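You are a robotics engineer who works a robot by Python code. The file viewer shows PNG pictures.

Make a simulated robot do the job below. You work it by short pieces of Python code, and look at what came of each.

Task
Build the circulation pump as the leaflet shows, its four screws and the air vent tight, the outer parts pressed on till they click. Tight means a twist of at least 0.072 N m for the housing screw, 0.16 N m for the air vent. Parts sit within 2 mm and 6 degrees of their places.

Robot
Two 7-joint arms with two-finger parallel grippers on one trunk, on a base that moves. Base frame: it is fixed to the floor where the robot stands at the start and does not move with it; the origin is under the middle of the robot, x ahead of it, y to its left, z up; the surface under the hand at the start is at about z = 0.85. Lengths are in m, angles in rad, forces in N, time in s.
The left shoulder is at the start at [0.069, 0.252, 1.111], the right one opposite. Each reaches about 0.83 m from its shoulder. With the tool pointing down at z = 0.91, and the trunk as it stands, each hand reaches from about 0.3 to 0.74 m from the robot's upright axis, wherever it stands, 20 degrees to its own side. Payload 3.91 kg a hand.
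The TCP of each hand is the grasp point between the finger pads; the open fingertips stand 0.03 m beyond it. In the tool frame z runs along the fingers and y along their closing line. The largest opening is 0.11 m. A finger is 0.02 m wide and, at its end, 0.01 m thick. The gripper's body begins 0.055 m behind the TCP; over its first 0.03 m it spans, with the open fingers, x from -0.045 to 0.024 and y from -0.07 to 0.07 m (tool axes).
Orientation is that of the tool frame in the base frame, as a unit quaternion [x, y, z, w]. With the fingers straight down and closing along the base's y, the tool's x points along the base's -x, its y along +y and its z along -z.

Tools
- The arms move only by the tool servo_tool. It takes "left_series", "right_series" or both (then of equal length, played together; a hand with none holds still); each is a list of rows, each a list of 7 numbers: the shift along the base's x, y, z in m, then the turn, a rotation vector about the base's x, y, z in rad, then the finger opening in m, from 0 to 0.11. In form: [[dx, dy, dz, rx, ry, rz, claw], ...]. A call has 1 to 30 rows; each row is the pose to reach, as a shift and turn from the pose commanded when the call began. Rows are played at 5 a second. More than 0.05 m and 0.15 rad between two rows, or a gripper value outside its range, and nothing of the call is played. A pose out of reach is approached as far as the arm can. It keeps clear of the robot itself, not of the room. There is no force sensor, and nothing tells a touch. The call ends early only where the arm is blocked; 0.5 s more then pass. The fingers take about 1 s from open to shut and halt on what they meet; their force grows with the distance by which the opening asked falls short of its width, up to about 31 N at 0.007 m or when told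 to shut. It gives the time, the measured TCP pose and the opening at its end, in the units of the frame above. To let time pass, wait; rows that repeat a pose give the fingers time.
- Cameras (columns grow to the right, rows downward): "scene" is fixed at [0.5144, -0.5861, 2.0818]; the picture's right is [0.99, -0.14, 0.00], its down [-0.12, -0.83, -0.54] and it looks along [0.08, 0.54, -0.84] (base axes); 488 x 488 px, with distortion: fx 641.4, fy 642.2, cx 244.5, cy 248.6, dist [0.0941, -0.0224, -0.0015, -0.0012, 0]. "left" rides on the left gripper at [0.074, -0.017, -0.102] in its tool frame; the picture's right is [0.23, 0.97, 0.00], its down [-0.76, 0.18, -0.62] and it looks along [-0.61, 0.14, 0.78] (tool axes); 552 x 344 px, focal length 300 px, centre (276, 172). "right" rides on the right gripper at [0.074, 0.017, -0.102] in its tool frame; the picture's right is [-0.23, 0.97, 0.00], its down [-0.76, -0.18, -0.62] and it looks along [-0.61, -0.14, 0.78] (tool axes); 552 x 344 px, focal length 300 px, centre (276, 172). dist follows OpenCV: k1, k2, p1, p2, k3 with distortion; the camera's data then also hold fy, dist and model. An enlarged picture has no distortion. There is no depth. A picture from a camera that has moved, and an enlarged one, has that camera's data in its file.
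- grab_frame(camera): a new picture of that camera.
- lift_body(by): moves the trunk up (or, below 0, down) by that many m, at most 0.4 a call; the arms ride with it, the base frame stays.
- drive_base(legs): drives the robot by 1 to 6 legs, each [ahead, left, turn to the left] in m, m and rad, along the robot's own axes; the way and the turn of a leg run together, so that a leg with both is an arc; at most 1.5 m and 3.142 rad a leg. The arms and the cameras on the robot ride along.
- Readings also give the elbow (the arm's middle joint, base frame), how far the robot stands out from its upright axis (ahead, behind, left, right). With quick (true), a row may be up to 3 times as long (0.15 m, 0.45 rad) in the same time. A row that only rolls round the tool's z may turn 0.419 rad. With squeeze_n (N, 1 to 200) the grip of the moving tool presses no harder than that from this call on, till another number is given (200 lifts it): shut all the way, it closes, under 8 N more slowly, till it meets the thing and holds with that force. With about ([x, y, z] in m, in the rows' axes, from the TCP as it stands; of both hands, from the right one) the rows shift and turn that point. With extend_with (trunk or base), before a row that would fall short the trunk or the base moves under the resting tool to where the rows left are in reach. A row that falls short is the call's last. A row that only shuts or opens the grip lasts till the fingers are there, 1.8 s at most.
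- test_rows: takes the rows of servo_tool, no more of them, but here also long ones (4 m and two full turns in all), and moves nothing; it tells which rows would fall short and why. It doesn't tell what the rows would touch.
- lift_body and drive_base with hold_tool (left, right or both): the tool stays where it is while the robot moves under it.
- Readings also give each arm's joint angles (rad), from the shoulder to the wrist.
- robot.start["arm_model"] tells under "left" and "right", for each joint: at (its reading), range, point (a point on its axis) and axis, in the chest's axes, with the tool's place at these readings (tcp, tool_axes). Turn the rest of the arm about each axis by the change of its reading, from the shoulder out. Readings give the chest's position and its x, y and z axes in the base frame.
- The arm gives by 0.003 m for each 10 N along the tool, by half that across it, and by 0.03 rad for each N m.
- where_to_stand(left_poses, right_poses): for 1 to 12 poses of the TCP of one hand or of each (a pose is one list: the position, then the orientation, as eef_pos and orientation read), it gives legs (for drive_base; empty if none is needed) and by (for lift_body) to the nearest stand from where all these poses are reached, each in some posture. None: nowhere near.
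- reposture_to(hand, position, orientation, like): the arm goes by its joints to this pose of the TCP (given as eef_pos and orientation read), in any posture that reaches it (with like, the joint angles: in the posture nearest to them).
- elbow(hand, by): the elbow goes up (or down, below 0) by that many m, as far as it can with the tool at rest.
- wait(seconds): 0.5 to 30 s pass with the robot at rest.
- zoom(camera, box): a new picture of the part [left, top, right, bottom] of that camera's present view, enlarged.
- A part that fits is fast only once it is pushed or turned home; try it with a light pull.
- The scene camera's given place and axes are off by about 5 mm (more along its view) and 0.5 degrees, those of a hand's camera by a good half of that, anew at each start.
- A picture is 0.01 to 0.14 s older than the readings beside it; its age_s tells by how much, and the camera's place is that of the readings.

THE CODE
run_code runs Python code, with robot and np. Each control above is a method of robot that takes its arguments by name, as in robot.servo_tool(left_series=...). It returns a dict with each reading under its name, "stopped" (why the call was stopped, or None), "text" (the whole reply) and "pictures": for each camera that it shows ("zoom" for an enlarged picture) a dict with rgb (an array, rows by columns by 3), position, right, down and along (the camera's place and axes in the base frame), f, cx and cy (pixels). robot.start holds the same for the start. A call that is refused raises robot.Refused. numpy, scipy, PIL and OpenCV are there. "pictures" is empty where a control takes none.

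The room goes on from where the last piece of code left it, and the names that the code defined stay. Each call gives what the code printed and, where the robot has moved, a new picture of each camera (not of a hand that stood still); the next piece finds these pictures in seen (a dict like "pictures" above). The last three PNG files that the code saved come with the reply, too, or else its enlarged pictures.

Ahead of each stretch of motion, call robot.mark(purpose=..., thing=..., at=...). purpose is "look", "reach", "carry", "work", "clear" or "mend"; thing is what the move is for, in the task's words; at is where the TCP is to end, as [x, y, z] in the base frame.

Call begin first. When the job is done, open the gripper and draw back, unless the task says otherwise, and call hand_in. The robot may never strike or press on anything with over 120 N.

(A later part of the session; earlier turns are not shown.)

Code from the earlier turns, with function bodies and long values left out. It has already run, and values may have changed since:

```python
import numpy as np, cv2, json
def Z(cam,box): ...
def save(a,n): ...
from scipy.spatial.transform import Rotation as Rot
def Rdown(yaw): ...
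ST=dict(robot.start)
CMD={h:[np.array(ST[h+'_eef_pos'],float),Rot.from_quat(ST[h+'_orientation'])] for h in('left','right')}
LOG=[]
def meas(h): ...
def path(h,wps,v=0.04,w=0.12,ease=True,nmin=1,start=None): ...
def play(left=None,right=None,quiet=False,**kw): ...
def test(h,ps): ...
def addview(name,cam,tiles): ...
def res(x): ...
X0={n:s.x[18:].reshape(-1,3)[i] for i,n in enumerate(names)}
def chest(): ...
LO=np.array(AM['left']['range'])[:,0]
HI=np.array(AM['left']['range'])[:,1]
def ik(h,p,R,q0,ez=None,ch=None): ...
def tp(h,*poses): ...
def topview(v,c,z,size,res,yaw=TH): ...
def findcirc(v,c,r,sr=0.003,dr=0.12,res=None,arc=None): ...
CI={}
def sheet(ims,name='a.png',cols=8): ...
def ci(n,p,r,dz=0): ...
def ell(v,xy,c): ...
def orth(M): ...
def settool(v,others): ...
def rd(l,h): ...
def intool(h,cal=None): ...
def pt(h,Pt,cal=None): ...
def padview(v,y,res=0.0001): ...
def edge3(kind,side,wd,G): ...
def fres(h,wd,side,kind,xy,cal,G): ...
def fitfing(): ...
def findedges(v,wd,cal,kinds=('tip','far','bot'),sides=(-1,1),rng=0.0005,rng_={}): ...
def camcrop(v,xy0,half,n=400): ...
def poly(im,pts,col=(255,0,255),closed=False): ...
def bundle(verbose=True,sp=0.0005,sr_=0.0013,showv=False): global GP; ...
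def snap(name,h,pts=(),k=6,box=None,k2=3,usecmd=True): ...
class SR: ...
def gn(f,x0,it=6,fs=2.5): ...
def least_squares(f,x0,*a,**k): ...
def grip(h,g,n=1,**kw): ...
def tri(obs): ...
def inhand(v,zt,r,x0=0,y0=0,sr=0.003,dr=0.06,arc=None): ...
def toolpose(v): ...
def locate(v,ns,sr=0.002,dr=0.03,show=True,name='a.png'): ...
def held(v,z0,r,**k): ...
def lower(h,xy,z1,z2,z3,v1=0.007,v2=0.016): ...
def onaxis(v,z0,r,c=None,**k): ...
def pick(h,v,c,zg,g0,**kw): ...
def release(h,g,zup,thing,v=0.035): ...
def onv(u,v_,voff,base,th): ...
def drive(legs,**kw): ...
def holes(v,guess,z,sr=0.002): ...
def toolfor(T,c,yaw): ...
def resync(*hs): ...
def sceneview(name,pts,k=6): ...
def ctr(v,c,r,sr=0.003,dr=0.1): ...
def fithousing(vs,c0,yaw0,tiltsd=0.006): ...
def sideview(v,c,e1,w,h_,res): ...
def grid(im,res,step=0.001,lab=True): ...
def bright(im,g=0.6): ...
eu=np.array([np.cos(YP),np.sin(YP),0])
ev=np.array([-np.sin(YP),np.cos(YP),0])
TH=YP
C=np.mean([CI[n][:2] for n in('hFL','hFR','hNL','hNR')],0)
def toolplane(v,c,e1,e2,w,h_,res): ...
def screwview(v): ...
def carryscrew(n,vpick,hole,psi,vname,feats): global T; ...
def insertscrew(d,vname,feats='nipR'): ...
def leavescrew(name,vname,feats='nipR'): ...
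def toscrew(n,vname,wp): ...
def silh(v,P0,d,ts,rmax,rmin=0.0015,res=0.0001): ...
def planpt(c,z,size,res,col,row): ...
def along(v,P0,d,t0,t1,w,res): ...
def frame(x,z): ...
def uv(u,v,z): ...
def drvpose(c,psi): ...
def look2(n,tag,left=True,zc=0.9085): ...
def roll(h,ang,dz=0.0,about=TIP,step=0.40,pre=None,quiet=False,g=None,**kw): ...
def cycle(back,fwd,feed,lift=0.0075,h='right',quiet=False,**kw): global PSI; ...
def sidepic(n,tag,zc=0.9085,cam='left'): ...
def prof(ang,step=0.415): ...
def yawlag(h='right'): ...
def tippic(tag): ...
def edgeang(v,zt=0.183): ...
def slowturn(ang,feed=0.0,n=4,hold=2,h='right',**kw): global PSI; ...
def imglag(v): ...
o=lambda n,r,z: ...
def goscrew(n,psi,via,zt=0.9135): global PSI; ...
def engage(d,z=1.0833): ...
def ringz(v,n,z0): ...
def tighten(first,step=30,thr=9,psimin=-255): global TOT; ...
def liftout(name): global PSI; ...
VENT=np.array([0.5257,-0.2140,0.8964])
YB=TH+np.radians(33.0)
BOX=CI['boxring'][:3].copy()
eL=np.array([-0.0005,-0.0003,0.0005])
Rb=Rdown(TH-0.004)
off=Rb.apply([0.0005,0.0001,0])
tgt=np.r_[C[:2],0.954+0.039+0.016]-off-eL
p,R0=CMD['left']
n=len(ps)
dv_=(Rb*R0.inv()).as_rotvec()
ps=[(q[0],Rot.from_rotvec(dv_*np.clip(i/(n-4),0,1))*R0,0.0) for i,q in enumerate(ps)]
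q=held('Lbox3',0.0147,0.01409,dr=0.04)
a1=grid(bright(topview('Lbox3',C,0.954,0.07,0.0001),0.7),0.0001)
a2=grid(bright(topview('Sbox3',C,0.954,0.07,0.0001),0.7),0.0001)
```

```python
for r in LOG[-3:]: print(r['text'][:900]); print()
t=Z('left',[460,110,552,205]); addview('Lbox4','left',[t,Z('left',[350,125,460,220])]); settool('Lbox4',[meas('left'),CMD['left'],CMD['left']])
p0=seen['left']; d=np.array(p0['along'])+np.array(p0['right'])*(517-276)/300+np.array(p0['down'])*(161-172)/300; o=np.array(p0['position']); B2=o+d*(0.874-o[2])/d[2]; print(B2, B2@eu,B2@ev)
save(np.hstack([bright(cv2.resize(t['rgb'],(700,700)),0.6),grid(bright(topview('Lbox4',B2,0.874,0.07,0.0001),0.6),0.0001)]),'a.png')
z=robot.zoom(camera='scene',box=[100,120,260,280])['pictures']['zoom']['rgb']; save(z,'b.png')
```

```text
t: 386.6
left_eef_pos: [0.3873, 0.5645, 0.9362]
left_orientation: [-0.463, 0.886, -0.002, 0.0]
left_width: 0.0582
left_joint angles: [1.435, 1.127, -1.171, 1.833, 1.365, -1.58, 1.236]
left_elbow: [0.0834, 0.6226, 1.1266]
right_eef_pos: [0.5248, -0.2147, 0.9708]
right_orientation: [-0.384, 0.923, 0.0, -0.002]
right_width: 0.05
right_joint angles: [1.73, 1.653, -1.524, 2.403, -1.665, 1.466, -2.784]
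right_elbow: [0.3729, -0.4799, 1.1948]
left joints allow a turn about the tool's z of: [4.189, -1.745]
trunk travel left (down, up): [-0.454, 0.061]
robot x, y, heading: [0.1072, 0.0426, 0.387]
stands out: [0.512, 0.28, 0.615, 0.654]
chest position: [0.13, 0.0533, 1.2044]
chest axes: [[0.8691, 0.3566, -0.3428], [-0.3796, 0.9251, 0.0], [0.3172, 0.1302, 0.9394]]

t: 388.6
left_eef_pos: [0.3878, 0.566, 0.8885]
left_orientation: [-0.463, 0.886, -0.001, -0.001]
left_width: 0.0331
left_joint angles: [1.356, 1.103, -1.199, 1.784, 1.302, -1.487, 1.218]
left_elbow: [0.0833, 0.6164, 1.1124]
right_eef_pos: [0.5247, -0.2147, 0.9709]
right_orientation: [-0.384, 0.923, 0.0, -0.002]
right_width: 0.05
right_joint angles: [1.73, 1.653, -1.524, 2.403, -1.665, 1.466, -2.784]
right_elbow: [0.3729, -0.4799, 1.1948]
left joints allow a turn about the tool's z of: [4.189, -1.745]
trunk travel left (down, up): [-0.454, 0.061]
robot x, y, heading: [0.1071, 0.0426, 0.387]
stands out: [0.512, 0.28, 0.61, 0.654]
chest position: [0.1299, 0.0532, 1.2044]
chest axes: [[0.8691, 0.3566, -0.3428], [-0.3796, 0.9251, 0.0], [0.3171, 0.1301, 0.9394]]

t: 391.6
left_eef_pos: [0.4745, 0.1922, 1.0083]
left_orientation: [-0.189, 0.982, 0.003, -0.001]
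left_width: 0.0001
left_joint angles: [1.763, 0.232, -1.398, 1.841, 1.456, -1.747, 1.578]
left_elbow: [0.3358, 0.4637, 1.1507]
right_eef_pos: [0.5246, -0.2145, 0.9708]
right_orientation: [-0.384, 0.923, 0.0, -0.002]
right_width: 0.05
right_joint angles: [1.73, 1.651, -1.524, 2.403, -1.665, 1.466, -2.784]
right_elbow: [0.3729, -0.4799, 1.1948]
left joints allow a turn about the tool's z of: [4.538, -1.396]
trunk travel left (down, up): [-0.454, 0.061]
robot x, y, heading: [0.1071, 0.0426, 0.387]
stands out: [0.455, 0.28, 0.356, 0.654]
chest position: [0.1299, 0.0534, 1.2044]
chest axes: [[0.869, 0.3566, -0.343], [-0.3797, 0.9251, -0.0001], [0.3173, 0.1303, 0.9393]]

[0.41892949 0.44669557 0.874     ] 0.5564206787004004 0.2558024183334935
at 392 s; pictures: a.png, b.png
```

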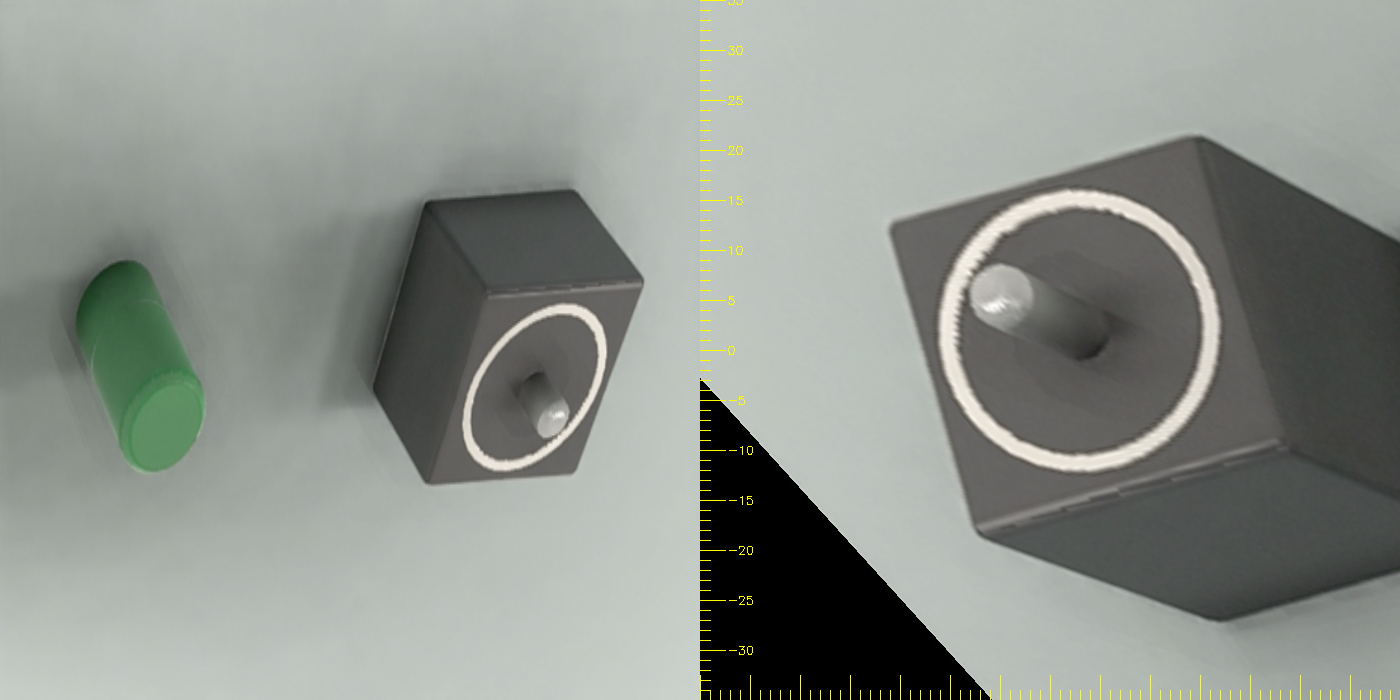

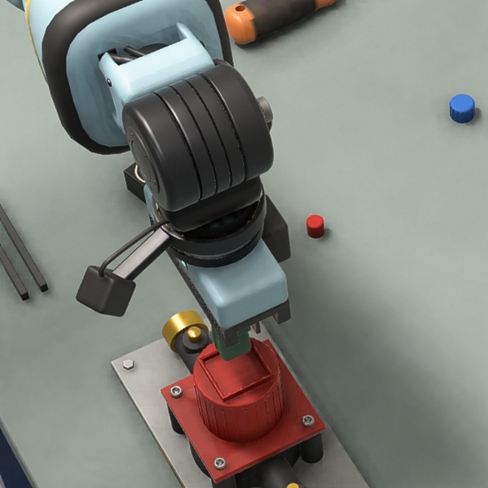

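```python
import linecache,re
ks=sorted([k for k in linecache.cache if re.match(r'code\d+$',k)],key=lambda k:int(k[4:]))
print(len(ks))
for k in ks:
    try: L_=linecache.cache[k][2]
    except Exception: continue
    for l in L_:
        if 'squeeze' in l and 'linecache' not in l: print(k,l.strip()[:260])
prev=None
for r in LOG:
    if 'left_width' in r:
        cur=(round(r['left_width'],4),round(r['right_width'],4))
        if prev is None or abs(cur[0]-prev[0])>0.0004 or abs(cur[1]-prev[1])>0.0004: print(r['t'],cur,end=' | ')
        prev=cur
```

```text
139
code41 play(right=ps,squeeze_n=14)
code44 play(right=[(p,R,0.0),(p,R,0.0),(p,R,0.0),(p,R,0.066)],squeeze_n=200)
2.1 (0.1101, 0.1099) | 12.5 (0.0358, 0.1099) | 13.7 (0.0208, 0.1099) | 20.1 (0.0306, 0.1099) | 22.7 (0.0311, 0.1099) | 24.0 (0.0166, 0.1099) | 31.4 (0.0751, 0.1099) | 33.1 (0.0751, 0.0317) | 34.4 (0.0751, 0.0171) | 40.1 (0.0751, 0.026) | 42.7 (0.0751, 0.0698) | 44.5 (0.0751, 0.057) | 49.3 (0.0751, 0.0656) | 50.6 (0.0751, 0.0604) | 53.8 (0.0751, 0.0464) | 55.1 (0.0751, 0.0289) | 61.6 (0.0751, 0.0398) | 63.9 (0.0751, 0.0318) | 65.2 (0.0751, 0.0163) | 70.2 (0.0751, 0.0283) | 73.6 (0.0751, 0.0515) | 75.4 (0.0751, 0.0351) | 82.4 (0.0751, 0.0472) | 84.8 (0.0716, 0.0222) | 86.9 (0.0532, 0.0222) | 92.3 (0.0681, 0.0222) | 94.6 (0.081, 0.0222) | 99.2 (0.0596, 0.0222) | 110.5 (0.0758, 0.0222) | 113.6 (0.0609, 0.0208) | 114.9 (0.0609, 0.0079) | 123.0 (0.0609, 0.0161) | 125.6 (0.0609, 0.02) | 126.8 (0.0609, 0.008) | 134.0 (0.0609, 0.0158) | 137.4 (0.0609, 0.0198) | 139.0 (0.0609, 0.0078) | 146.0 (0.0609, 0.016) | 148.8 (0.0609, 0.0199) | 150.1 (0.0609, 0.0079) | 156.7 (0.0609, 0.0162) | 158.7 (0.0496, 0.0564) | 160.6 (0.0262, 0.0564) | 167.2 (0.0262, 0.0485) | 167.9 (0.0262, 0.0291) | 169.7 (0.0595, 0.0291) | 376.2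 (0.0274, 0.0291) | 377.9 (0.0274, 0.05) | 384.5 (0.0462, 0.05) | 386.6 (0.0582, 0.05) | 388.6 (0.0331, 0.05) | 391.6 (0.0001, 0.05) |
at 392 s; pictures: none, as the robot has not moved
```

```python
f=findcirc('Lbox4',B2+0.002*eu-0.003*ev,0.01409,0.003,0.03); print(f['c'],f['r'],f['share'])
B2=f['c'].copy(); YB=TH+np.radians(16.6)
robot.mark(purpose='mend',thing='terminal box',at=[B2[0],B2[1],0.8852])
p,R0=CMD['left']; tgt=np.array([B2[0],B2[1],0.928])-eL
ps=path('left',[(p+(tgt-p)*[0.35,0.35,0]-[0,0,0.005],),(tgt+(p-tgt)*[0.12,0.12,0]+[0,0,0.022],),(tgt,)],v=0.038)
n=len(ps); dv_=(Rdown(YB)*R0.inv()).as_rotvec()
ps=[(q[0],Rot.from_rotvec(dv_*np.clip((i+1)/(n-2),0,1))*R0,0.052*min(1,(i+1)/4)) for i,q in enumerate(ps)]; ps.append(ps[-1])
print(n,test('left',ps)); play(left=ps)
snap('Lbox5','left',pts=[np.r_[B2,3.5],np.r_[X0['green'] if 'green' in X0 else [0.4708,0.3811,0.8765],5]])
f=findcirc('Lbox5',np.r_[B2[:2],0.8738],0.01409,0.003,0.03); print(f['c'],f['r'],f['share']); B2=f['c'].copy()
save(grid(bright(topview('Lbox5',B2,0.8738,0.06,0.00008,yaw=YB),0.5),0.00008),'a.png'); print(X0.keys())
```

```text
[0.42181084 0.44472022 0.874     ] 0.01400900942723409 1.0
9 every row is in reach
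left t 393.9 pos [0.4214 0.444  0.929 ] yaw 0.677 err mm [-0.9 -1.   1.5] mrad [0. 0. 1.] w 0.0521 q [ 1.59  0.92 -1.39  1.96  1.35 -1.56  1.31] stop: None
[0.42186845 0.44607383 0.8738    ] 0.014056078727521095 1.0
dict_keys(['bFR', 'bNR', 'bFL', 'tip', 'hFR', 'hFL', 'hNR', 'nipR', 'imp', 'red', 'green', 'boxpin', 'stator', 'ring', 'bush', 'plate', 'can', 'vent', 's1', 's2', 's3', 's4', 'knob', 'washer'])
at 394 s; pictures: scene, left, a.png
```

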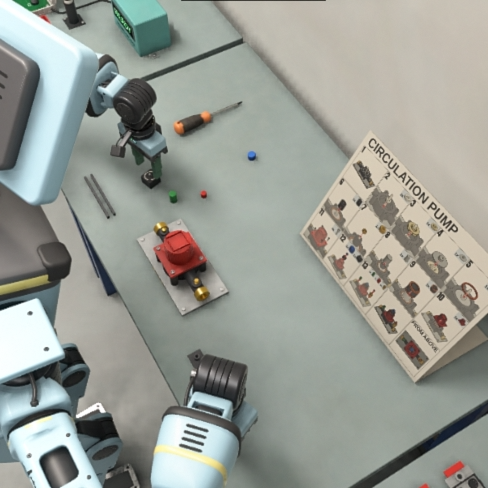

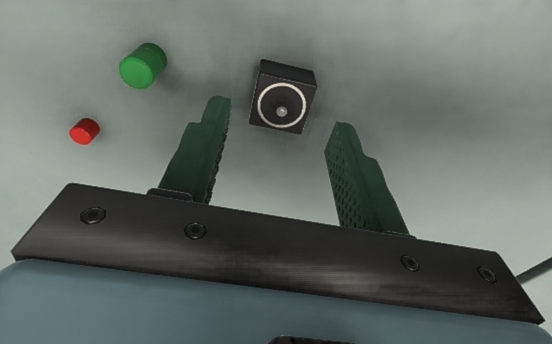

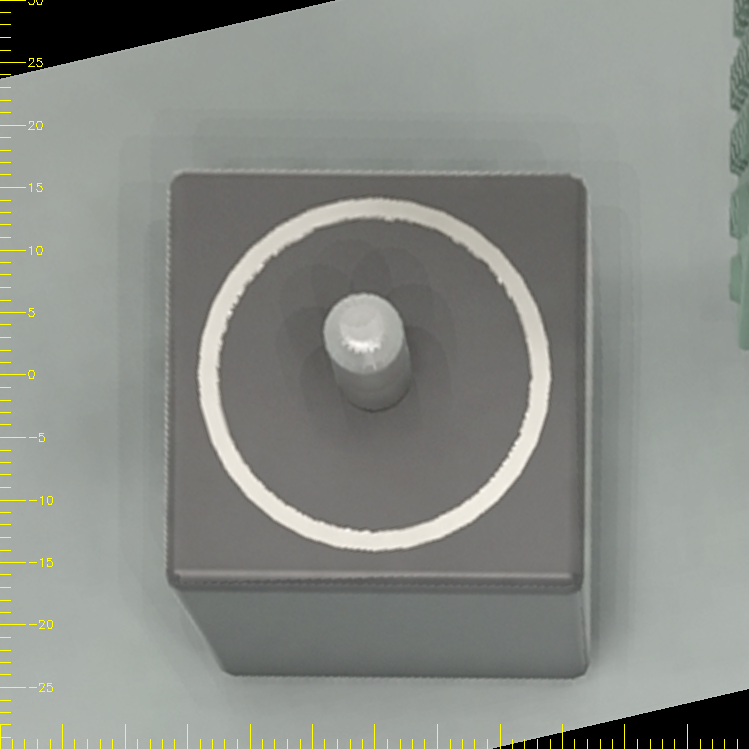

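```python
CMD['left'][1]=CMD['left'][1]
e=toolpose('Lbox5')[0]-CMD['left'][0]; xy=B2[:2]-e[:2]
ps=path('left',[([*xy,0.8852],Rdown(YB-0.008),0.046)],v=0.015,nmin=2); ps+=[(ps[-1][0],ps[-1][1],0.0)]
play(left=ps)
snap('Lbox6','left',pts=[np.r_[B2,3]]); q=held('Lbox6',0.012,0.01407,dr=0.04)
p,R=CMD['left']
play(left=[(p+[0,0,0.003],R,0.0),(p+[0,0,0.008],R,0.0)])
snap('Lbox7','left',pts=[np.r_[B2+[0,0,0.008],3]]); q=held('Lbox7',0.012,0.01407,dr=0.04)
import time; time.sleep(1.0)
snap('Lbox8','left',pts=[np.r_[B2+[0,0,0.008],3]]); q=held('Lbox8',0.012,0.01407,dr=0.04)
save(np.hstack([grid(bright(toolplane(v_,[0,0,0.012],[0,-1,0],[1,0,0],0.06,0.06,0.0001),0.5),0.0001)[:600,:600] for v_ in('Lbox6','Lbox8')]),'a.png')
```

```text
left t 395.5 pos [0.4218 0.4442 0.8858] yaw 0.666 err mm [-0.2 -1.7  0.6] mrad [-1.  2. -2.] w 0.0329 q [ 1.52  0.9  -1.42  1.92  1.28 -1.49  1.29] stop: None
in hand Lbox6 z 12.0 [-0.2  -0.   13.99] share 1.00 rms 0.04
  by size: [-0.66  0.11 12.71]
left t 396.4 pos [0.4208 0.4452 0.8952] yaw 0.666 err mm [-1.2 -0.7  2. ] mrad [-1.  2. -2.] w 0.0329 q [ 1.52  0.91 -1.41  1.93  1.29 -1.51  1.29] stop: None
in hand Lbox7 z 12.0 [-2.100e-01 -1.000e-02  1.399e+01] share 1.00 rms 0.03
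  by size: [-0.66  0.11 12.7 ]
in hand Lbox8 z 12.0 [-2.100e-01 -1.000e-02  1.399e+01] share 1.00 rms 0.03
  by size: [-0.66  0.1  12.7 ]
at 396 s; pictures: scene, left, a.png
```

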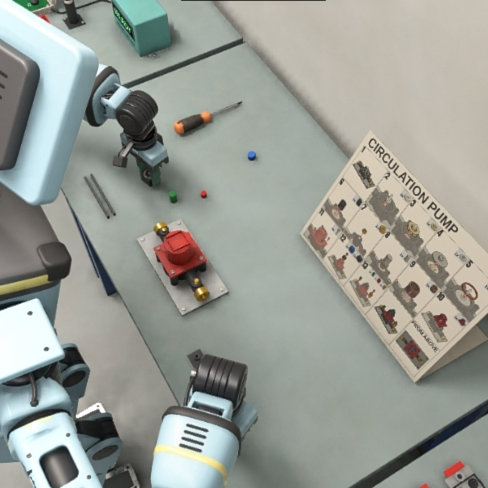

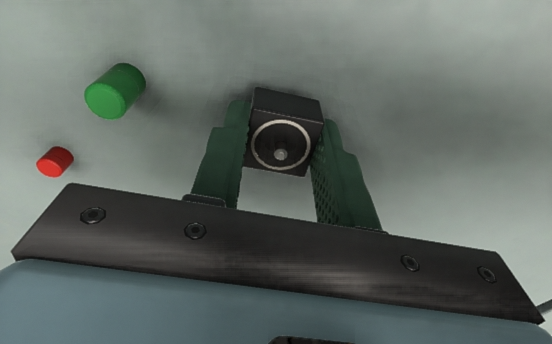

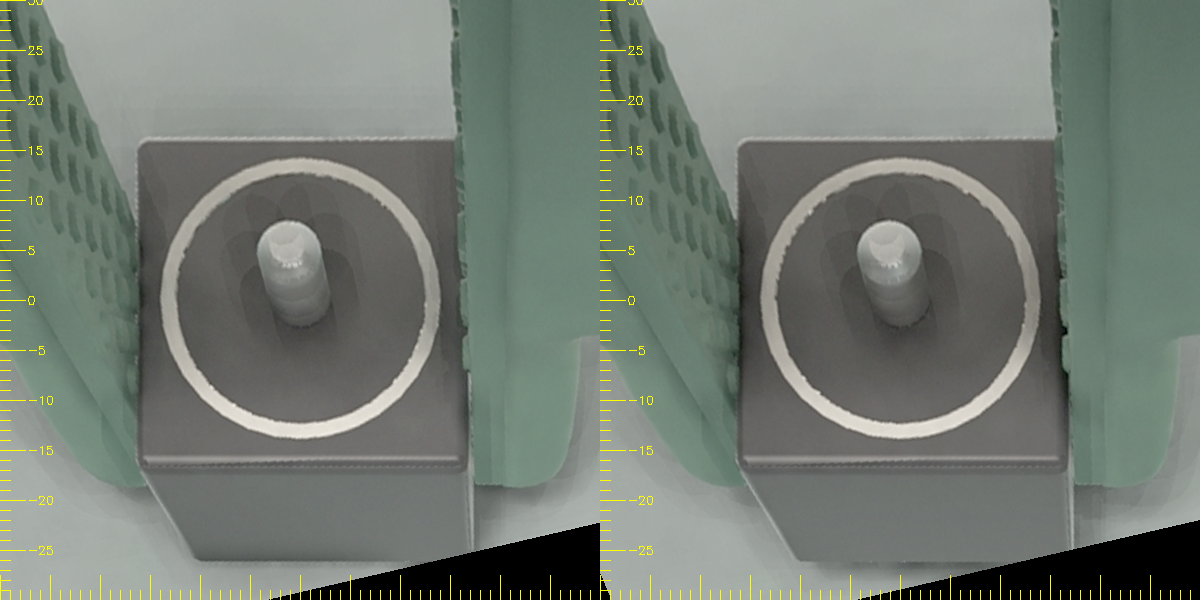

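```python
Rb=Rdown(TH-0.004); off=Rb.apply([-0.0004,0.0,0]); ZB=0.0123+0.0243
tgt=np.r_[C[:2],0.954+ZB+0.014]-off-eL
robot.mark(purpose='carry',thing='terminal box',at=[tgt[0],tgt[1],0.986])
p,R0=CMD['left']
ps=path('left',[(uv(0.545,0.240,0.915),),(uv(0.518,0.17,0.960),),(uv(0.512,0.085,1.006),),(uv(0.512,0.03,1.009),),(tgt,)],v=0.022)
n=len(ps); dv_=(Rb*R0.inv()).as_rotvec()
ps=[(q[0],Rot.from_rotvec(dv_*np.clip(i/(n-4),0,1))*R0,0.0) for i,q in enumerate(ps)]; ps.append(ps[-1])
print(n,test('left',ps))
play(left=ps)
snap('Lbox9','left',pts=[np.r_[C[:2],0.954,3],np.r_[C[:2],0.99,3],np.r_[CI['nipR'][:3],6],np.r_[CI['nipL'][:3],6]])
q=held('Lbox9',0.012,0.01407,dr=0.04)
sceneview('Sbox9',[np.r_[C[:2],0.96]])
a1=grid(bright(topview('Lbox9',C,0.954,0.07,0.0001),0.7),0.0001); a2=grid(bright(topview('Sbox9',C,0.954,0.07,0.0001),0.7),0.0001)
save(np.hstack([a1,a2]),'a.png')
```

```text
15 every row is in reach
left t 399.7 pos [0.4731 0.1925 1.0058] yaw 0.384 err mm [-1.1 -0.7  1.7] mrad [ 1. -6.  2.] w 0.0329 q [ 1.76  0.24 -1.4   1.85  1.45 -1.74  1.58] stop: None
in hand Lbox9 z 12.0 [-0.2   0.   13.99] share 0.99 rms 0.04
  by size: [-0.64  0.11 12.68]
at 400 s; pictures: scene, left, a.png
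```

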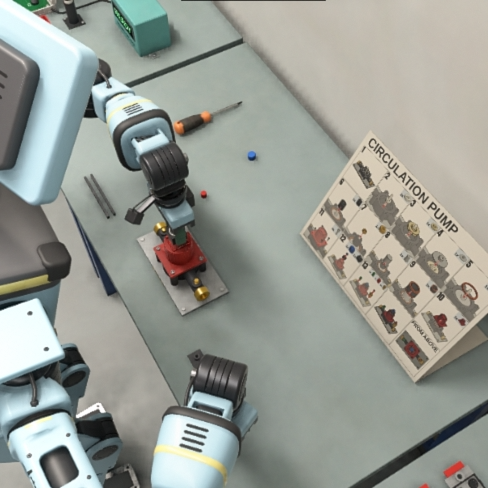

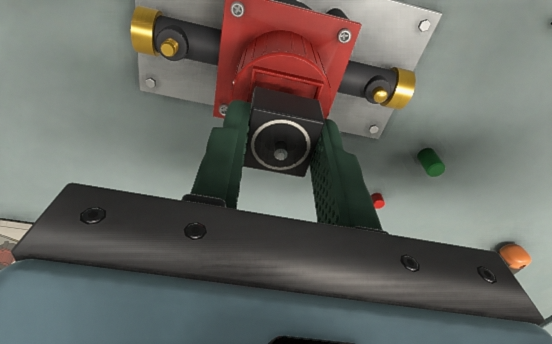

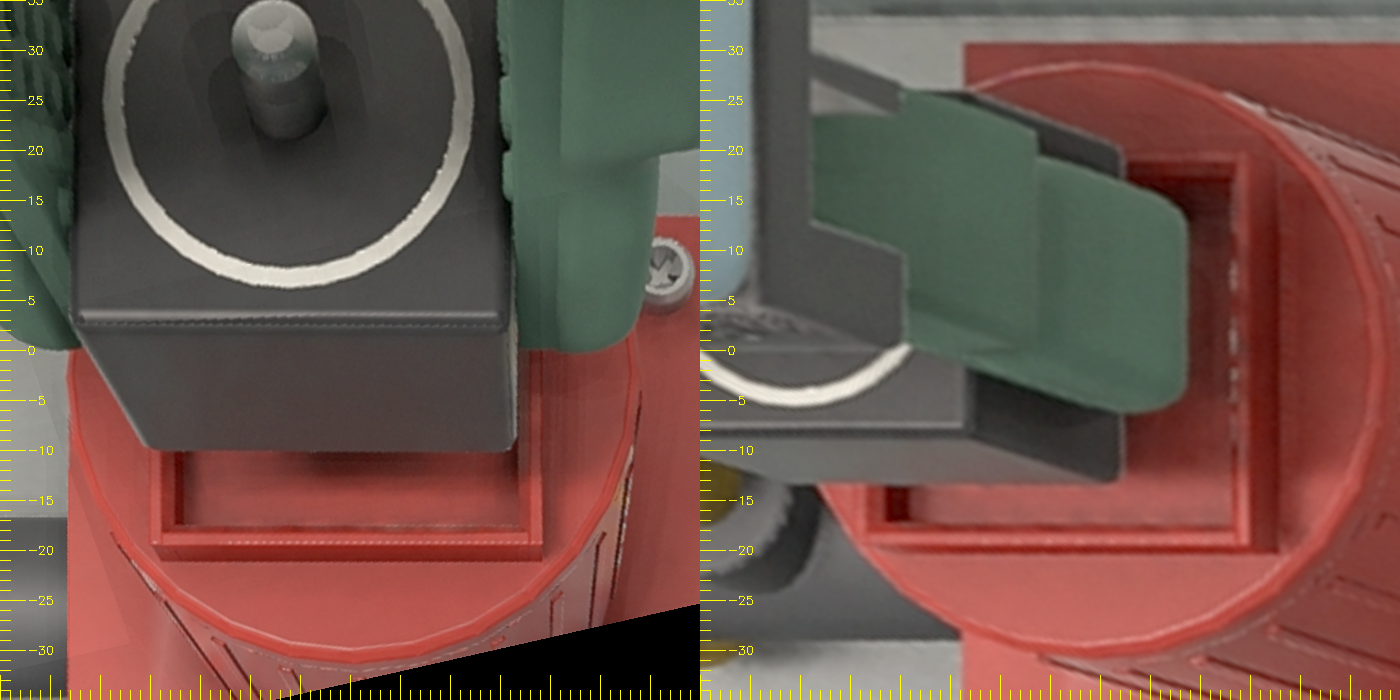

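```python
def boxfit(v,zf=0.954):
    p,R=toolpose(v); bc=p+R.apply([-0.0004,0.0,ZB]); print('tool',p.round(4),'tool-cmd',((p-CMD['left'][0])*1000).round(2),'rot',((R*CMD['left'][1].inv()).as_rotvec()*1000).round(1))
    print('box bottom centre rel C (u,v) mm',round((bc-np.r_[C[:2],0])@eu*1000,2),round((bc-np.r_[C[:2],0])@ev*1000,2),'z',bc[2].round(4))
    a1=grid(bright(topview(v,C,zf,0.05,0.00007),0.6),0.00007); a2=grid(bright(topview(v,C,bc[2],0.05,0.00007),0.6),0.00007)
    return np.hstack([a1[:714,:714],a2[:714,:714]])
save(boxfit('Lbox9'),'a.png')
```

```text
tool [0.4737 0.193  1.0048] tool-cmd [-0.45 -0.22  0.69] rot [ 0.5 -2.2  1. ]
box bottom centre rel C (u,v) mm 0.16 0.04 z 0.9682
at 400 s; pictures: a.png
```

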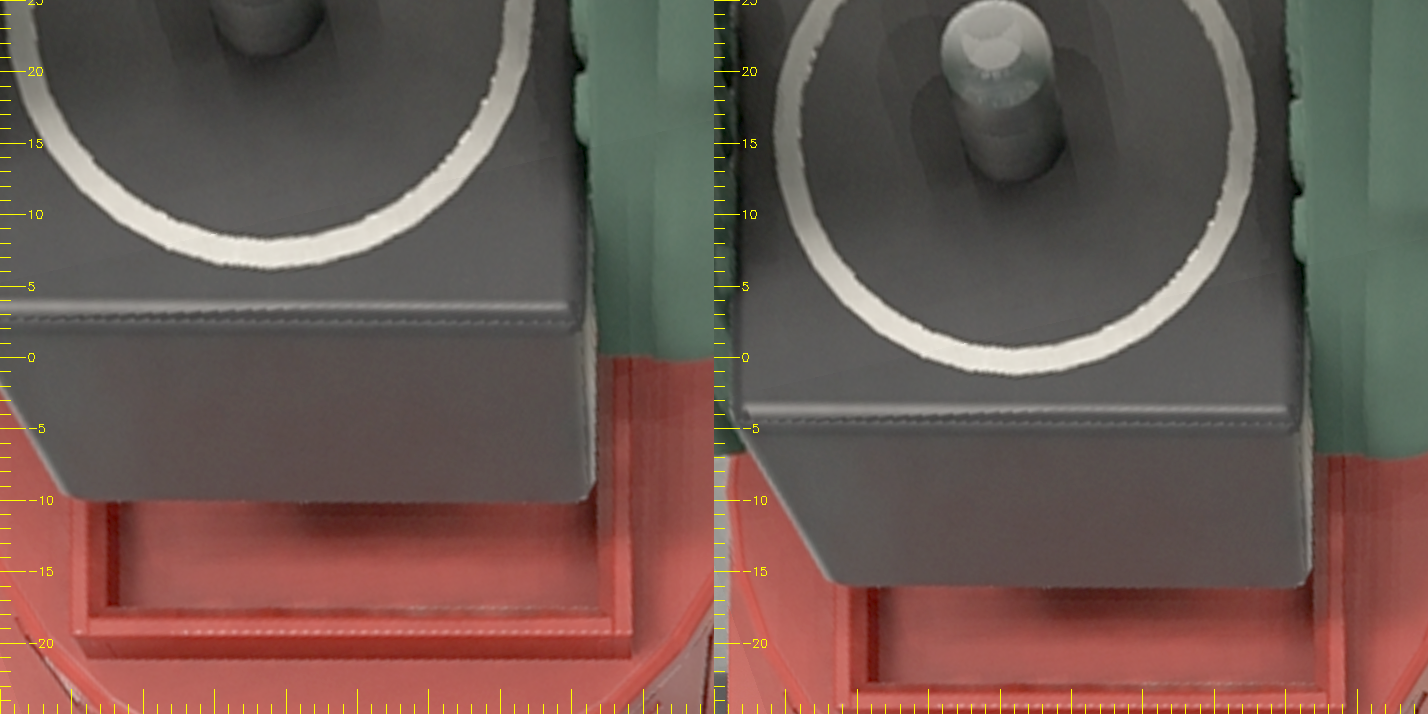

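```python
robot.mark(purpose='carry',thing='terminal box',at=[C[0],C[1],0.986])
xy=(CMD['left'][0]+0.00015*eu+0.0003*ev)[:2]; Rb=Rdown(TH)
ps=[(np.r_[xy,z],Rb,0.0) for z in(0.999,0.9945,0.9915,0.9885,0.986,0.9846,0.9846)]
play(left=ps); yawlag('left')
snap('Lbox10','left',pts=[np.r_[C[:2],0.954,3],np.r_[C[:2],0.975,3]])
q=held('Lbox10',0.012,0.01407,dr=0.04)
sceneview('Sbox10',[np.r_[C[:2],0.96]])
def seatpic(vl,vs):
    a1=grid(bright(sideview(vl,np.r_[C[:2],0.962]-0.0166*eu,-ev,0.05,0.04,0.00007),0.6),0.00007); a2=grid(bright(sideview(vs,np.r_[C[:2],0.962]-0.0166*ev,eu,0.05,0.04,0.00007),0.6),0.00007)
    return np.hstack([a1[:570,:714],a2[:570,:714]])
save(seatpic('Lbox10','Sbox10'),'a.png')
```

```text
left t 401.1 pos [0.4734 0.1926 0.9859] yaw 0.384 err mm [-0.8 -0.9  1.3] mrad [-1. -6. -2.] w 0.0329 q [ 1.73  0.24 -1.43  1.85  1.41 -1.71  1.58] stop: None
  psi 0 yaw lag mrad [-2.2 -2.3 -3.4] mean -2.6 | z above cmd 1.6 w 0.0329
in hand Lbox10 z 12.0 [-2.000e-01 -1.000e-02  1.399e+01] share 0.99 rms 0.04
  by size: [-0.63  0.1  12.68]
at 401 s; pictures: scene, left, a.png
```

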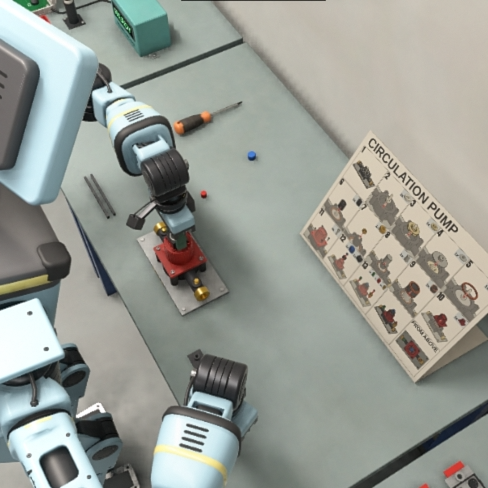

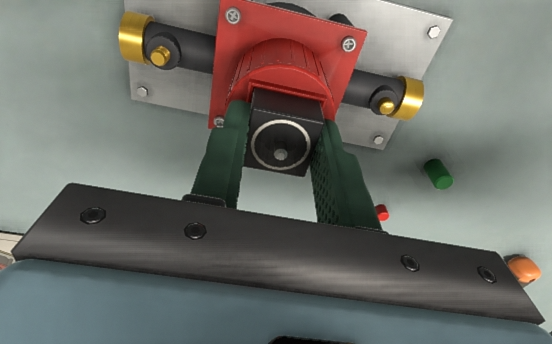

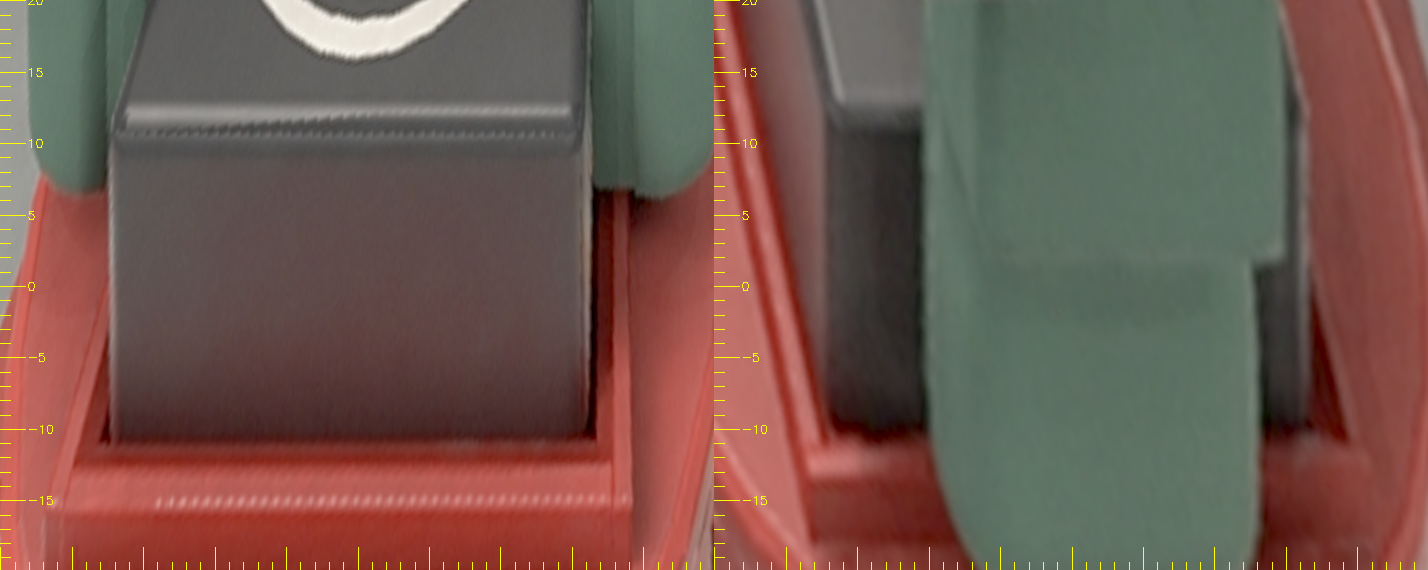

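```python
robot.mark(purpose='work',thing='terminal box',at=[C[0],C[1],0.984])
ps=[(np.r_[xy,z],Rb,0.0) for z in(0.982,0.9795,0.9775,0.9775)]
play(left=ps); yawlag('left')
snap('Lbox11','left',pts=[np.r_[C[:2],0.954,3],np.r_[C[:2],0.975,3]],usecmd=False)
q=held('Lbox11',0.012,0.01407,dr=0.04)
sceneview('Sbox11',[np.r_[C[:2],0.96]])
save(seatpic('Lbox11','Sbox11'),'a.png')
def tview(v,z=0.032,w=0.05,h_=0.03): return grid(bright(toolplane(v,[0.0165,0,z],[0,-1,0],[0,0,1],w,h_,0.00007),0.6),0.00007)[:428,:714]
save(np.hstack([tview('Lbox10'),tview('Lbox11')]),'b.png')
```

```text
left t 402.0 pos [0.4728 0.1926 0.9848] yaw 0.384 err mm [-1.4 -0.9  7.3] mrad [-1. -4. -2.] w 0.0329 q [ 1.72  0.24 -1.43  1.85  1.41 -1.71  1.57] stop: None
  psi 0 yaw lag mrad [-3.4 -2.3 -2.1] mean -2.6 | z above cmd 8.1 w 0.0329
in hand Lbox11 z 12.0 [-2.400e-01 -1.000e-02  1.396e+01] share 0.99 rms 0.04
  by size: [-0.81  0.13 12.9 ]
at 402 s; pictures: scene, a.png, b.png
```

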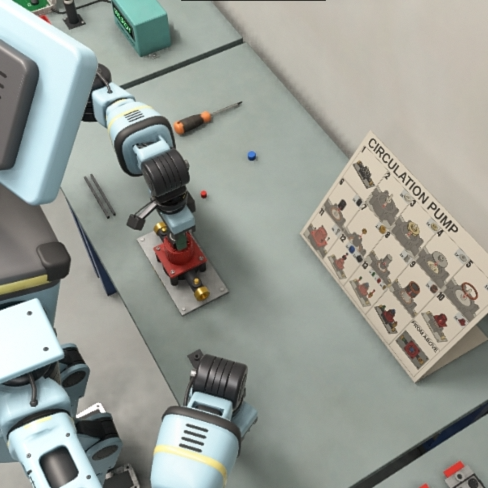

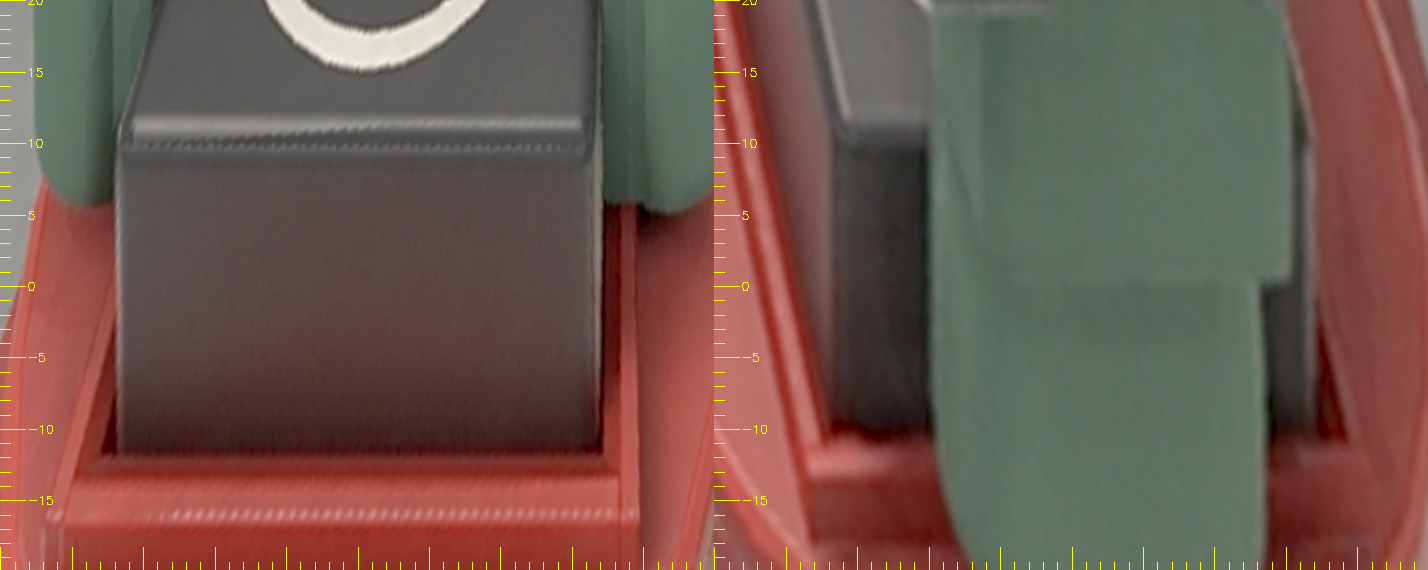

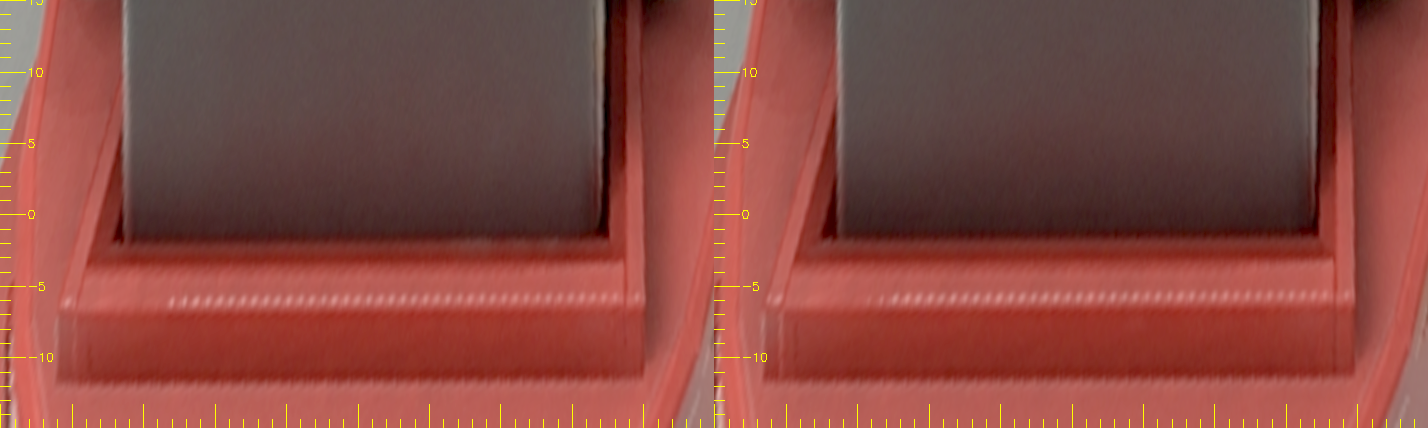

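```python
ps=[(np.r_[xy,z],Rb,0.0) for z in(0.982,0.9855,0.9870,0.9870)]
play(left=ps); yawlag('left')
snap('Lbox12','left',pts=[np.r_[C[:2],0.954,3],np.r_[C[:2],0.975,3]],usecmd=False)
q=held('Lbox12',0.012,0.01407,dr=0.04)
sceneview('Sbox12',[np.r_[C[:2],0.96]])
def sv(vs,c,e1=None,w=0.02,h_=0.04,res=0.00006): 
    im=grid(bright(sideview(vs,c,eu if e1 is None else e1,w,h_,res),0.6),res)[:int(h_/res)-1,:int(w/res)-1].copy(); cv2.putText(im,vs,(90,20),0,0.6,(255,255,0),1); return im
save(np.hstack([sv(v_,np.r_[C[:2],0.962]-0.0166*ev-0.014*eu) for v_ in('Sbox10','Sbox11','Sbox12')]),'a.png')
```

```text
left t 402.9 pos [0.4727 0.1926 0.9849] yaw 0.384 err mm [-1.5 -0.9 -2.1] mrad [-1. -4. -2.] w 0.0329 q [ 1.72  0.24 -1.42  1.85  1.41 -1.72  1.58] stop: None
  psi 0 yaw lag mrad [-3.4 -2.3 -4.8] mean -3.5 | z above cmd -1.8 w 0.0329
in hand Lbox12 z 12.0 [-0.25 -0.02 13.97] share 1.00 rms 0.04
  by size: [-0.8   0.12 12.86]
at 403 s; pictures: scene, a.png
```

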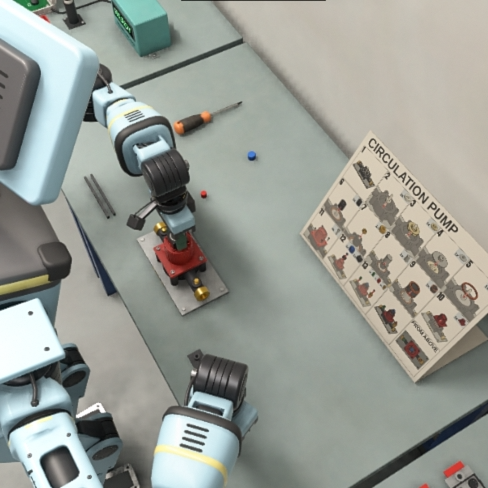

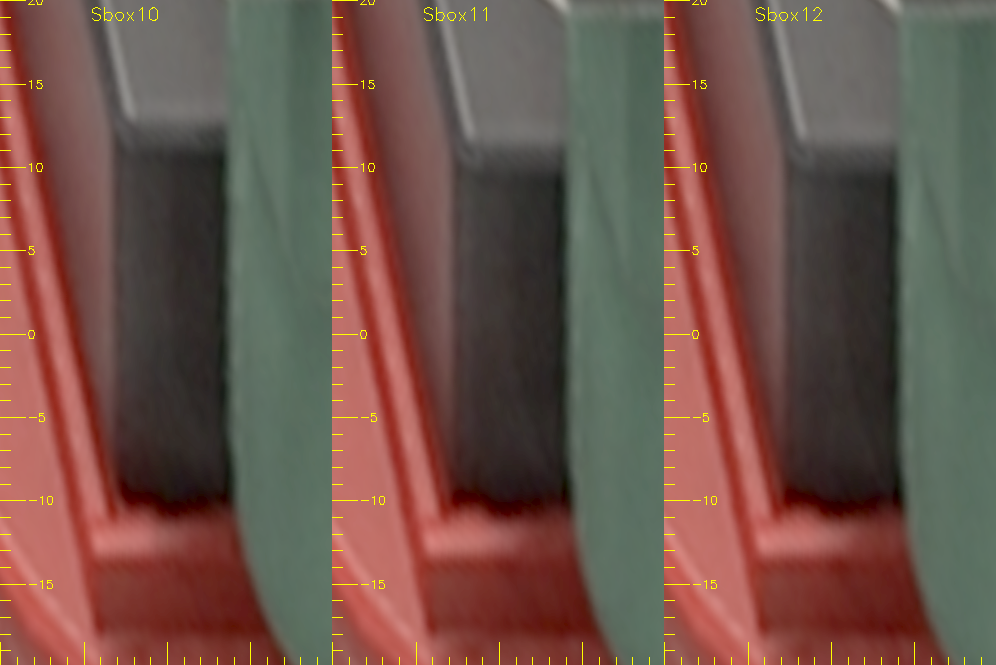

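```python
KN=X0['knob'].copy(); print(KN,X0['green'],X0['red'])
p,R=CMD['left']
for yw in(0.0,0.3):
    print(tp('left',(p+[0,0,0.04],R),(KN+[0,0,0.06],Rdown(TH+yw)),(np.r_[KN[:2],0.882],Rdown(TH+yw))))
print(robot.where_to_stand(left_poses=[list(np.r_[KN[:2],0.882])+list(Rdown(TH).as_quat()),list(np.r_[KN[:2],0.93])+list(Rdown(TH).as_quat()),list(np.r_[C[:2],1.03])+list(Rdown(TH).as_quat())]))
print([(r['t'],r['trunk travel left (down, up)'],r['chest position'],r['chest axes'][0]) for r in LOG[::12] if 'chest position' in r])
```

```text
[0.6770739  0.48837489 0.86232841] [0.47083745 0.38110796 0.87651315] [0.54449344 0.38374868 0.86235399]
left hand would fall short: row 2, 3 (row 2: the arm is stretched; short by 0.021 m and 0.0 rad; the last pose is in reach with the trunk moved by -0.05 m; with extend_with the robot looks for a place from which the rows are in reach)
left hand would fall short: row 2, 3 (row 2: the arm is stretched; short by 0.021 m and 0.017 rad; the last pose is in reach with the trunk moved by -0.05 m; with extend_with the robot looks for a place from which the rows are in reach)
{'stopped': None, 'text': 'legs: [[0.15, 0.0, 0.0]]\nby: 0.0', 'legs': [[0.15, 0.0, 0.0]], 'by': 0.0, 'pictures': {}}
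[(2.1, [-0.375, 0.139], [0.0512, 0.0008, 1.1204], [0.8754, 0.0, -0.4833]), (28.6, [-0.456, 0.059], [0.1541, 0.0638, 1.2051], [0.8701, 0.359, -0.3376]), (50.6, [-0.456, 0.059], [0.1542, 0.0623, 1.2053], [0.8696, 0.3587, -0.3394]), (75.4, [-0.456, 0.059], [0.1518, 0.0633, 1.2076], [0.8718, 0.3597, -0.3325]), (97.1, [-0.455, 0.059], [0.2444, 0.1008, 1.2047], [0.871, 0.3573, -0.3373]), (114.9, [-0.454, 0.061], [0.1282, 0.0532, 1.2049], [0.8706, 0.3572, -0.3382]), (139.0, [-0.454, 0.061], [0.1309, 0.054, 1.2004], [0.8671, 0.3558, -0.3486]), (167.2, [-0.454, 0.061], [0.1289, 0.0528, 1.2069], [0.871, 0.3574, -0.3372]), (212.4, [-0.454, 0.061], [0.1288, 0.0539, 1.2046], [0.8703, 0.3572, -0.3391]), (244.1, [-0.454, 0.061], [0.1295, 0.0532, 1.2037], [0.8695, 0.3568, -0.3416]), (271.8, [-0.454, 0.061], [0.1299, 0.054, 1.2005], [0.8675, 0.3559, -0.3474]), (319.2, [-0.454, 0.061], [0.1298, 0.0527, 1.2025], [0.8689, 0.3566, -0.3435]), (367.0, [-0.454, 0.061], [0.1285, 0.0533, 1.2031], [0.8695, 0.3568, -0.3414]), (391.6, [-0.454, 0.061], [0.1299, 0.0534, 1.2044], [0.869, 0.3566, -0.343])]
at 403 s; pictures: scene
```

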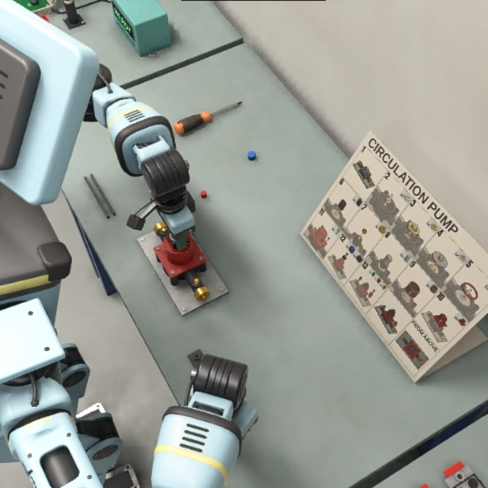

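```python
def chestat(dz):
    f=-dz/0.079; bow=0.350+f*(0.504-0.350); x=0.0246+f*(0.0512-0.0246); z=1.2044+f*(1.1204-1.2044)
    b=np.array(ST['robot x, y, heading']); A=(Rot.from_euler('z',b[2])*Rot.from_euler('y',bow)).as_matrix(); return (np.array([b[0]+x*np.cos(b[2]),b[1]+x*np.sin(b[2]),z]),A)
print(chest(),chestat(0)); print(LO,HI)
qL=np.array([1.66,0.39,-1.25,0.6,1.28,-1.52,0.5]); qR=np.array(ST['right_joint angles'])
for dz in(0,-0.04,-0.05,-0.06,-0.07):
    ch=chestat(dz); print('dz',dz)
    for nm,h,pp,RR_,q0 in(('knob hover','left',KN+[0,0,0.06],Rdown(TH),qL),('knob','left',np.r_[KN[:2],0.882],Rdown(TH),qL),('vent hover','right',CMD['right'][0],CMD['right'][1],qR),('vent','right',VENT+[0,0,0.003],CMD['right'][1],qR),('nip','right',np.r_[CI['nipR'][:2],0.97],CMD['right'][1],qR)):
        q,e,er,el=ik(h,pp,RR_,q0,ch=ch); print('  ',nm,q.round(2),round(e*1000,1),round(er,3))
```

```text
(array([0.1308, 0.0534, 1.2028]), array([[ 8.68609602e-01, -3.79565573e-01,  3.18507981e-01],
       [ 3.56429946e-01,  9.25164819e-01,  1.30490424e-01],
       [-3.44202052e-01,  1.80547239e-04,  9.38895583e-01]])) (array([0.12988072, 0.05188433, 1.2044    ]), array([[ 8.69901837e-01, -3.77411981e-01,  3.17538958e-01],
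       [ 3.54530517e-01,  9.26045461e-01,  1.29413741e-01],
       [-3.42897807e-01,  1.38777878e-17,  9.39372713e-01]]))
[-1.15192 -0.40143 -2.56563  0.03491 -2.86234 -2.00713 -3.00197] [2.96706 2.56563 2.56563 2.51327 2.86234 2.00713 3.00197]
dz 0
   knob hover [ 1.78  0.01 -1.43  0.19  1.41 -1.43  0.18] 12.7 0.026
   knob [ 1.72  0.01 -1.47  0.19  1.43 -1.36  0.18] 17.4 0.036
   vent hover [ 1.73  1.64 -1.52  2.4  -1.67  1.46 -2.77] 0.0 0.0
   vent [ 1.6   1.58 -1.66  2.34 -1.86  1.28 -2.74] 0.0 0.0
   nip [ 1.79  0.49 -1.54  2.   -1.69  1.59 -2.03] 0.0 0.0
dz -0.04
   knob hover [ 1.91  0.   -1.28  0.19  1.26 -1.53  0.18] 0.4 0.001
   knob [ 1.85  0.   -1.34  0.19  1.31 -1.46  0.18] 3.2 0.007
   vent hover [ 1.84  1.69 -1.39  2.45 -1.54  1.57 -2.78] 0.0 0.0
   vent [ 1.71  1.66 -1.55  2.42 -1.76  1.38 -2.76] 0.0 0.0
   nip [ 1.95  0.49 -1.5   2.06 -1.59  1.64 -1.98] 0.0 0.0
dz -0.05
   knob hover [ 1.92  0.09 -1.27  0.39  1.26 -1.58  0.28] 0.0 0.0
   knob [ 1.88  0.01 -1.27  0.21  1.25 -1.49  0.19] 0.0 0.0
   vent hover [ 1.87  1.7  -1.36  2.46 -1.51  1.6  -2.78] 0.0 0.0
   vent [ 1.74  1.68 -1.52  2.44 -1.73  1.4  -2.76] 0.0 0.0
   nip [ 1.99  0.49 -1.48  2.07 -1.56  1.65 -1.97] 0.0 0.0
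dz -0.06
   knob hover [ 1.94  0.13 -1.26  0.48  1.26 -1.62  0.32] 0.0 0.0
   knob [ 1.88  0.11 -1.27  0.42  1.25 -1.54  0.29] 0.0 0.0
   vent hover [ 1.9   1.7  -1.32  2.46 -1.47  1.63 -2.78] 0.0 0.0
   vent [ 1.77  1.69 -1.49  2.46 -1.69  1.43 -2.77] 0.0 0.0
   nip [ 2.03  0.49 -1.47  2.07 -1.53  1.66 -1.96] 0.0 0.0
dz -0.07
   knob hover [ 1.96  0.16 -1.25  0.54  1.26 -1.64  0.35] 0.0 0.0
   knob [ 1.91  0.15 -1.26  0.51  1.25 -1.58  0.34] 0.0 0.0
   vent hover [ 1.93  1.71 -1.29  2.47 -1.44  1.66 -2.78] 0.0 0.0
   vent [ 1.8   1.71 -1.46  2.47 -1.66  1.45 -2.77] 0.0 0.0
   nip [ 2.07  0.49 -1.46  2.08 -1.5   1.67 -1.95] 0.0 0.0
at 403 s; pictures: none, as the robot has not moved
```

```python
p,R=CMD['left']
robot.mark(purpose='clear',thing='terminal box',at=[p[0],p[1],1.03])
p1=np.r_[p[:2],0.9852]
ps=[(p1,R,0.0329+0.004),(p1,R,0.046)]
ps+=path('left',[(np.r_[p[:2],1.022],)],v=0.02,ease=False,start=ps[-1])
play(left=ps,quiet=True)
snap('Lbox13','left',pts=[np.r_[C[:2],0.975,3],np.r_[CI['nipR'][:3],6],np.r_[CI['nipL'][:3],6]])
robot.mark(purpose='reach',thing='blue knob',at=[KN[0],KN[1],0.882])
p=CMD['left'][0]; tgt=np.r_[KN[:2],0.985]
ps=path('left',[(p+(tgt-p)*[0.15,0.15,0]+[0,0,0.008],None,0.044),(tgt,Rdown(TH),0.036)],v=0.04)
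print(test('left',ps))
```

```text
left hand would fall short: row 11 (row 11: the arm is stretched; short by 0.014 m and 0.0 rad; the last pose is in reach with the trunk moved by -0.05 m; with extend_with the robot looks for a place from which the rows are in reach)
at 404 s; pictures: scene, left, 1775_zoom.png, 1776_zoom.png, 1777_zoom.png
```

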